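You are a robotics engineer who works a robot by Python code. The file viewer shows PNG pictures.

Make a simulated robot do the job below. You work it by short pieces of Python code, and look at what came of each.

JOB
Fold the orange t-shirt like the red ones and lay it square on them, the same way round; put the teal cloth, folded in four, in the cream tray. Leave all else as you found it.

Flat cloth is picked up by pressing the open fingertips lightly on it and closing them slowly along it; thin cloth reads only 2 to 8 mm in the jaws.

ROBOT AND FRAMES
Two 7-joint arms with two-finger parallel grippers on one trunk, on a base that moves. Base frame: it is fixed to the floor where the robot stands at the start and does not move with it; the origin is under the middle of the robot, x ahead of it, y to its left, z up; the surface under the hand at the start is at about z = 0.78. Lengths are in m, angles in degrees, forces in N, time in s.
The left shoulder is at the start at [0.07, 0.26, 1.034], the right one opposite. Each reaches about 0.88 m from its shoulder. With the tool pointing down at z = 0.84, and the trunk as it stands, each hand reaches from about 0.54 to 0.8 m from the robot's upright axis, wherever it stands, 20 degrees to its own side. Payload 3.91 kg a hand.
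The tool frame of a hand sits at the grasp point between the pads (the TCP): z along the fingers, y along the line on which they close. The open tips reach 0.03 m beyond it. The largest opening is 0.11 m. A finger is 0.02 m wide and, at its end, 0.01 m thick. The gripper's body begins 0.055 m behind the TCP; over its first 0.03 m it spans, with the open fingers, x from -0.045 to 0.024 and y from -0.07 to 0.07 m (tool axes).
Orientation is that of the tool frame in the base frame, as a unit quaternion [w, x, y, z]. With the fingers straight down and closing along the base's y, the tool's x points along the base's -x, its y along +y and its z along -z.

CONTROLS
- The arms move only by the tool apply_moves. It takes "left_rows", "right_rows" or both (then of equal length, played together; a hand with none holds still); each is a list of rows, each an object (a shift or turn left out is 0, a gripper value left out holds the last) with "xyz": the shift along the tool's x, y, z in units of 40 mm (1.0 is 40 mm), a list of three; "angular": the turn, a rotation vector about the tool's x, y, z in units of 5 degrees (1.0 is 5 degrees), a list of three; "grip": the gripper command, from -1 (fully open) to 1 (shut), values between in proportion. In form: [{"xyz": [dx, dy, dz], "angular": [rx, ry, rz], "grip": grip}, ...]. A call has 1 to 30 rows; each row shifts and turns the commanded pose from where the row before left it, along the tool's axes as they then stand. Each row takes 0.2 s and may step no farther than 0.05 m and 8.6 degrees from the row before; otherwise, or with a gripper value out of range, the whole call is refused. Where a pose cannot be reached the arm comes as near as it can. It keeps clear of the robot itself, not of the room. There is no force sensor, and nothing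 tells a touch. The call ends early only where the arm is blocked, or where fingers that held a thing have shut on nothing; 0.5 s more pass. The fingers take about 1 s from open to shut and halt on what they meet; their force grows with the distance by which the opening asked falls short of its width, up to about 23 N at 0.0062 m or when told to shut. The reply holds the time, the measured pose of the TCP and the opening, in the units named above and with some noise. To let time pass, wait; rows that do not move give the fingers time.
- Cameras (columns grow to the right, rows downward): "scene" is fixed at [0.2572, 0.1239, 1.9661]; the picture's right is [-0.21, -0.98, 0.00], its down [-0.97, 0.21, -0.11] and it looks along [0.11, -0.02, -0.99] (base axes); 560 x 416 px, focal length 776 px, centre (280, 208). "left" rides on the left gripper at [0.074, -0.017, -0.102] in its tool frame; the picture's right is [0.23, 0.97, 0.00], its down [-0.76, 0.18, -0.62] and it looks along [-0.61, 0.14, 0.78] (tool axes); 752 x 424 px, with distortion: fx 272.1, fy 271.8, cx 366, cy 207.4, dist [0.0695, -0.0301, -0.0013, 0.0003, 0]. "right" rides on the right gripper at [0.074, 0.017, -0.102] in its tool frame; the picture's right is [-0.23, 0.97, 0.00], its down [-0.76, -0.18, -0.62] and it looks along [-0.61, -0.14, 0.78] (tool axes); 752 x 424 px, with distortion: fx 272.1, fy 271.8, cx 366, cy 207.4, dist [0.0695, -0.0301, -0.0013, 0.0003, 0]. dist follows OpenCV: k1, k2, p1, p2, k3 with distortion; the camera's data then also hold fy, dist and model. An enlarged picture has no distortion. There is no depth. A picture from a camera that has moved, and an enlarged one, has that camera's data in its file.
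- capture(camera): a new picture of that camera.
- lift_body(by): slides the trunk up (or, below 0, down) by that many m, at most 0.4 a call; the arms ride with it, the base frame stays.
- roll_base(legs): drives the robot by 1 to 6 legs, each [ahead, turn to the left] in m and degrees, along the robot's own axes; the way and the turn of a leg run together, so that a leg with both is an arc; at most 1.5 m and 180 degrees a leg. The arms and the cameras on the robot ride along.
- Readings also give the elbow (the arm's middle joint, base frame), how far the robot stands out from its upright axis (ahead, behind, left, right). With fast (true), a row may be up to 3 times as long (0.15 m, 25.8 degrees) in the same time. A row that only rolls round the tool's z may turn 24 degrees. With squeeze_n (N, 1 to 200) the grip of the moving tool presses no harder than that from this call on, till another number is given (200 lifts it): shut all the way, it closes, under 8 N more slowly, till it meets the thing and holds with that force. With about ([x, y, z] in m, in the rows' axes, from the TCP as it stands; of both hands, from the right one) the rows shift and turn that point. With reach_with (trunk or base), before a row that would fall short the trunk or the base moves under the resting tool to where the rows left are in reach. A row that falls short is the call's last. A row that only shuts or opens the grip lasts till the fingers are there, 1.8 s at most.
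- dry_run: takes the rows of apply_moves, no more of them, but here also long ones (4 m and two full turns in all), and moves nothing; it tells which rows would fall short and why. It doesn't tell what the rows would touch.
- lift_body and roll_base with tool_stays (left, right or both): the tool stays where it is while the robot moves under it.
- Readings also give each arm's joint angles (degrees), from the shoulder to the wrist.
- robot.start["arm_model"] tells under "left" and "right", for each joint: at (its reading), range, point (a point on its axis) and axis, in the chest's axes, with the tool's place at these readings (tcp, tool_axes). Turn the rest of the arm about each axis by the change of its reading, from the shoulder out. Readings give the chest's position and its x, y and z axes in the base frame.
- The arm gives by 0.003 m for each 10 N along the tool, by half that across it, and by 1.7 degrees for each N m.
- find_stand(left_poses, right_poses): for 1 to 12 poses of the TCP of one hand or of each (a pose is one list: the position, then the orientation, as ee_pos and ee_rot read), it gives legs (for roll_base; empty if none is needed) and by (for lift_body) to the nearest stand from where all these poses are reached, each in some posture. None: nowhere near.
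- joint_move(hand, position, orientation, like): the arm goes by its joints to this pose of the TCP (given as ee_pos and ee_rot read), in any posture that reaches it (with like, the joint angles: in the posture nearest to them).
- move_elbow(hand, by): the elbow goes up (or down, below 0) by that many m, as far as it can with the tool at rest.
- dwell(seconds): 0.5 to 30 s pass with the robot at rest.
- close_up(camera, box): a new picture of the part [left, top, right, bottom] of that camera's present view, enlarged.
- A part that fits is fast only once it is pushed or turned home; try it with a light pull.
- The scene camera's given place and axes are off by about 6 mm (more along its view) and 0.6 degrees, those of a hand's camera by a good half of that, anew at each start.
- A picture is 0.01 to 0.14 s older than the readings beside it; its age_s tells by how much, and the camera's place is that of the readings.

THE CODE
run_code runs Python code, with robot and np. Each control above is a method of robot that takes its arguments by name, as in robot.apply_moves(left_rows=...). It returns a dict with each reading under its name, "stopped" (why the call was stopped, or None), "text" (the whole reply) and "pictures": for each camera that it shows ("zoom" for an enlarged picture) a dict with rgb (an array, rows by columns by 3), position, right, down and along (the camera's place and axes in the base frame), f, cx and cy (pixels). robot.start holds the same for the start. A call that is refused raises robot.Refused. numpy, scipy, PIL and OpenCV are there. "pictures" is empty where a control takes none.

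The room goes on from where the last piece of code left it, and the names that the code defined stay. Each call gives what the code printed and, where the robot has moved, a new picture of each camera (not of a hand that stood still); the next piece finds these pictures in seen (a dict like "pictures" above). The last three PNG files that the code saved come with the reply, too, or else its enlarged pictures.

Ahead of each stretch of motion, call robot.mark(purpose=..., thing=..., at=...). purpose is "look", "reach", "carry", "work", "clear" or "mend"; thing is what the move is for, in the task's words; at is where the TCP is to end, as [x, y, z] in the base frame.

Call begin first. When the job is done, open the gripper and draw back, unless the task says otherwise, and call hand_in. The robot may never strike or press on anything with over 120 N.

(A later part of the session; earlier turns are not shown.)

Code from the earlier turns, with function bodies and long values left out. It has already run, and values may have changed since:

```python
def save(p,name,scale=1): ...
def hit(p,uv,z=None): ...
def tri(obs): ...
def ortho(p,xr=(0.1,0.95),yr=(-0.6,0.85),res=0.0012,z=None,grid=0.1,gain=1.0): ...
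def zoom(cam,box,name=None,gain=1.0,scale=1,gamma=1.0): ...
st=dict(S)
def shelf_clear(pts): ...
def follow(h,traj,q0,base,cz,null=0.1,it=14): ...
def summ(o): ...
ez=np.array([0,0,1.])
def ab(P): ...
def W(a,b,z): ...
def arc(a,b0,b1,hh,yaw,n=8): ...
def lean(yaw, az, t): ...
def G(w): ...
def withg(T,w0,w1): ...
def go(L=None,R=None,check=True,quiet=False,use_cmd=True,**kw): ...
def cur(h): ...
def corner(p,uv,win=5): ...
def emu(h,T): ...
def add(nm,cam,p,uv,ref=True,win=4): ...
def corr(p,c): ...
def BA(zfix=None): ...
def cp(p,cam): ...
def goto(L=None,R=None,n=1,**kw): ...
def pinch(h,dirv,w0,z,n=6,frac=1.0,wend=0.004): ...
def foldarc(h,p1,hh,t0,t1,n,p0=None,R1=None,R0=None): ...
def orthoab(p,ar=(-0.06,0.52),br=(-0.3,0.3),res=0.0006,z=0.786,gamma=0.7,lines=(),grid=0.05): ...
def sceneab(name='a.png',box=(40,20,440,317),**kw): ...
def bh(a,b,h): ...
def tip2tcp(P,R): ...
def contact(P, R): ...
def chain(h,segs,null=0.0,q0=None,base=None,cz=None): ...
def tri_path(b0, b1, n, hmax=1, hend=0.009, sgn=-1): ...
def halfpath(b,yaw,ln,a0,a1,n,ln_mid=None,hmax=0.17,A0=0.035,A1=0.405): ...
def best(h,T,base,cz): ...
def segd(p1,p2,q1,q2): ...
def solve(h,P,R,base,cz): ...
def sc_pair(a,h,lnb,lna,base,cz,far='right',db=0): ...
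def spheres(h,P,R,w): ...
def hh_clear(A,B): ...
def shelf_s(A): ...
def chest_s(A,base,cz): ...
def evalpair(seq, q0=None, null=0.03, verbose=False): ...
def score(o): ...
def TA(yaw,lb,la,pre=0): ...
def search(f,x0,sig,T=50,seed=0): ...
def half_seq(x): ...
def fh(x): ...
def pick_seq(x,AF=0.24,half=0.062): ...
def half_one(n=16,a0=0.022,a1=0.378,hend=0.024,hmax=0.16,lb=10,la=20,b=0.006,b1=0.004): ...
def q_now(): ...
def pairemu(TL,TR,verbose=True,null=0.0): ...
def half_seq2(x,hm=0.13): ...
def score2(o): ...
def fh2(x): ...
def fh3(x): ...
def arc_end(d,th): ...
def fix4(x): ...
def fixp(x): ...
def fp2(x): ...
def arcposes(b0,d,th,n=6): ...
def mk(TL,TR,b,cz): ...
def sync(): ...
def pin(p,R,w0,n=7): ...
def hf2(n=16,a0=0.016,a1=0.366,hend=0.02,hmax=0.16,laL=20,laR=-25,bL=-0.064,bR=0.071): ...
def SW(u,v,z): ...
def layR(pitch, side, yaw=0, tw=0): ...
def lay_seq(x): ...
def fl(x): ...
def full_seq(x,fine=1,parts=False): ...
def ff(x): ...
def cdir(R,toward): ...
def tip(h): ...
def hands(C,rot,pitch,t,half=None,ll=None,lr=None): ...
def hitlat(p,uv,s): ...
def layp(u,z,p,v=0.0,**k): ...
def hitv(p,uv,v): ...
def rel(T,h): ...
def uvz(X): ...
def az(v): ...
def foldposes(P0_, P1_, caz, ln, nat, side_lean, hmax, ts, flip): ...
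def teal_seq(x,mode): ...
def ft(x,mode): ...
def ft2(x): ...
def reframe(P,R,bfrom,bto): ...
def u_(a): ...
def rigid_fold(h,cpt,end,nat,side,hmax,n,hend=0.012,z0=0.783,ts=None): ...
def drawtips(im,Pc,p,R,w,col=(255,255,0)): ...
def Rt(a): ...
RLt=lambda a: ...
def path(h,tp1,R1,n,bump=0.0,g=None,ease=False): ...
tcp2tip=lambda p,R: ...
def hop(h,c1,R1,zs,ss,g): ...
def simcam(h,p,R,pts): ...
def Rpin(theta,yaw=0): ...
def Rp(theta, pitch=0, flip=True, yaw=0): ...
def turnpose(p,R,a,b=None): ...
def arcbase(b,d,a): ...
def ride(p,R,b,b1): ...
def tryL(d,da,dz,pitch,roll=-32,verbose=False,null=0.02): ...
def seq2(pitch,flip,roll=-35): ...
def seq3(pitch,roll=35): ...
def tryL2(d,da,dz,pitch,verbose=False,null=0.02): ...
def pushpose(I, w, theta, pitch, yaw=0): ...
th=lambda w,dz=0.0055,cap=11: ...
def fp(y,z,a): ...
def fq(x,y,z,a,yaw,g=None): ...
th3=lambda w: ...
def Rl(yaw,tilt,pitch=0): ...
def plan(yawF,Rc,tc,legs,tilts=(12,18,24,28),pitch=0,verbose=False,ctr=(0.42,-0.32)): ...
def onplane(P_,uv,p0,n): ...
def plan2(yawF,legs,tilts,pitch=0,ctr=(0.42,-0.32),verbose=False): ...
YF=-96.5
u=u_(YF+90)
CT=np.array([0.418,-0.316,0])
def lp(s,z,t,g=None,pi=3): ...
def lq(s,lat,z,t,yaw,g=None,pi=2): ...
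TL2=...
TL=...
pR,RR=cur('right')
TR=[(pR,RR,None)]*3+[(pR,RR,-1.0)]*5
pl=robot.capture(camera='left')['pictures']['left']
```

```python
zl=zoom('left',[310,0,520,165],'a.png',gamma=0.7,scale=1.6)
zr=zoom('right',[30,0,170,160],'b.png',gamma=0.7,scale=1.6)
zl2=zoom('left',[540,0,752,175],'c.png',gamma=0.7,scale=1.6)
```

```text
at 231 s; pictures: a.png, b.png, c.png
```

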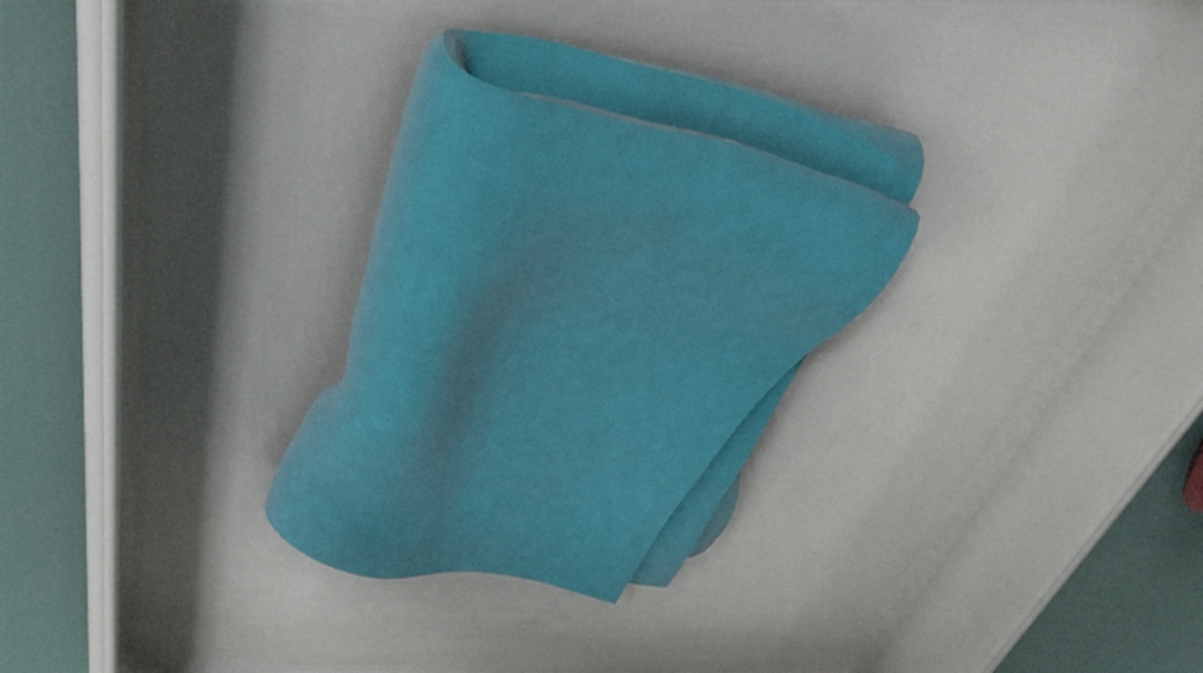

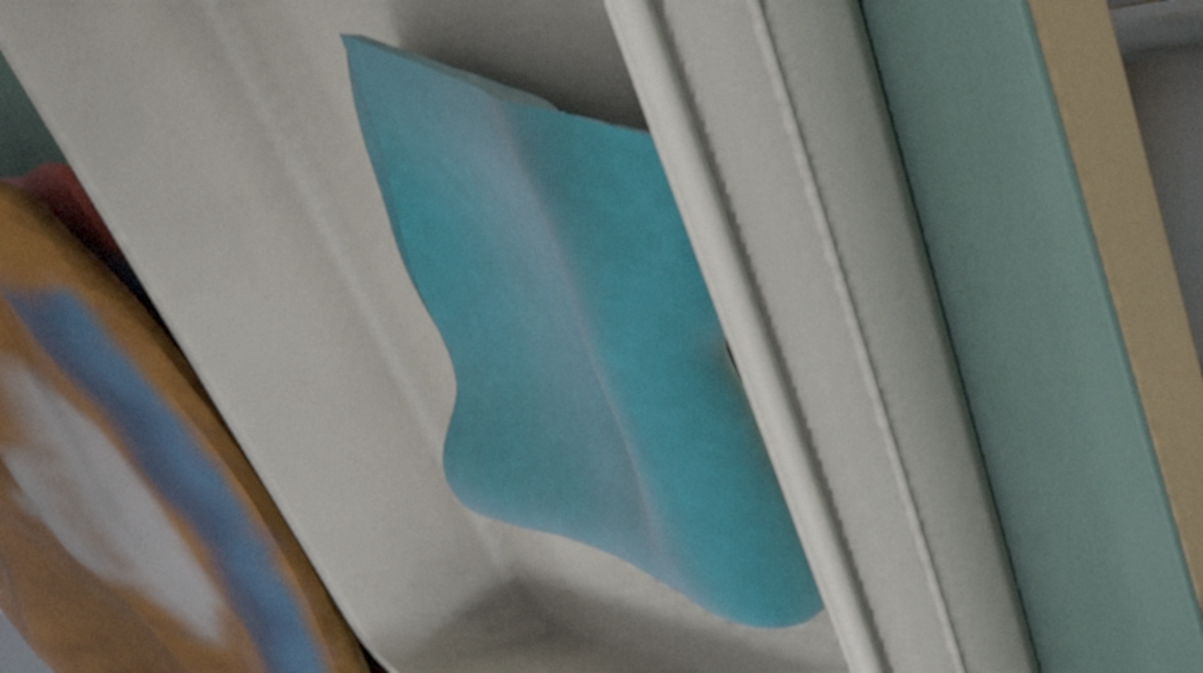

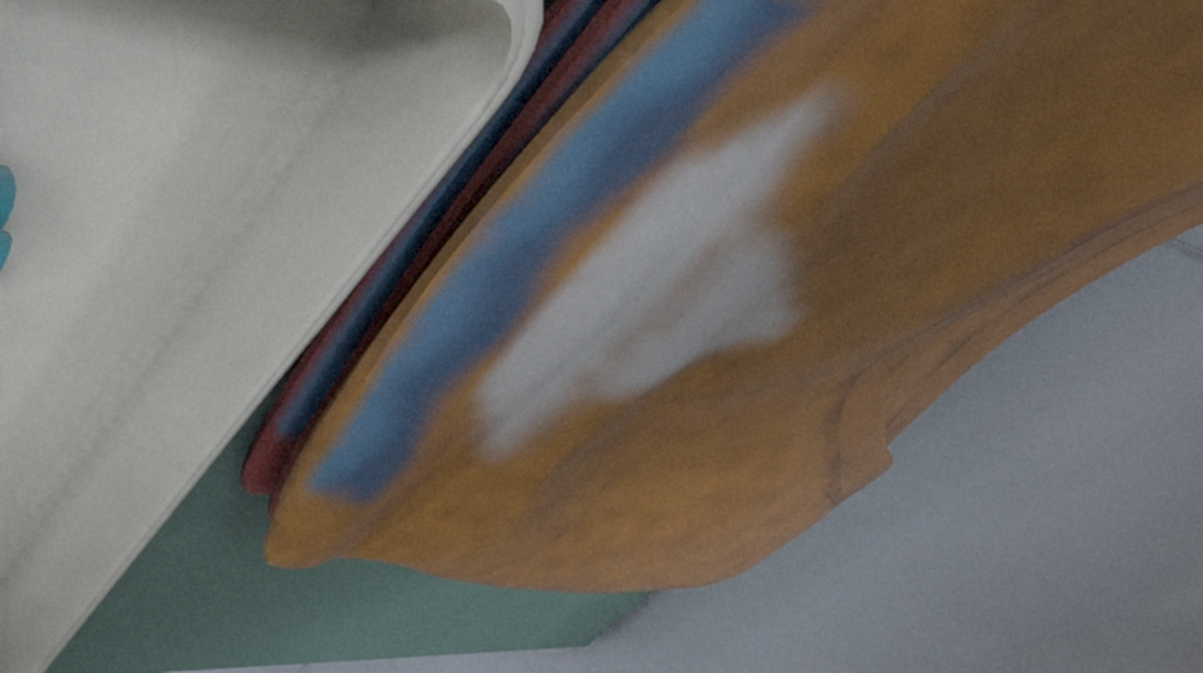

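```python
A=cp(zl,'left');B=cp(zr,'right')
for nm,a,b in(('top open corner',(615,602),(352,40)),('2nd open corner',(667,586),(343,36)),('top loop corner',(917,213),(462,500)),('fold near corner',(447,33),(800,622))):
    X,e=tri([(A,np.array(a)/1.6),(B,np.array(b)/1.6)]);print(nm,X.round(3),np.round(e,4))
print('fold far',hit(A,np.array((267,515))/1.6,0.797).round(3),'lower loop',hit(A,np.array((920,140))/1.6,0.791).round(3),'bulge',hit(A,np.array((720,535))/1.6,0.79).round(3))
print(tip('left'),tip('right'),st['left_gripper_width'],st['right_gripper_width'])
```

```text
top open corner [ 0.422 -0.379  0.808] [0.001 0.001]
2nd open corner [ 0.441 -0.381  0.801] [0. 0.]
top loop corner [ 0.465 -0.267  0.819] [0.0034 0.0034]
fold near corner [ 0.358 -0.237  0.803] [0.0006 0.0006]
fold far [ 0.32  -0.354  0.797] lower loop [ 0.474 -0.26   0.791] bulge [ 0.459 -0.371  0.79 ]
[ 0.32768599 -0.26947711  0.952     ] [ 0.04504036 -0.27589295  0.86478464] 0.1094 0.1096
at 231 s; pictures: none, as the robot has not moved
```

Request:
hand_in()

```text
Handed in.
```

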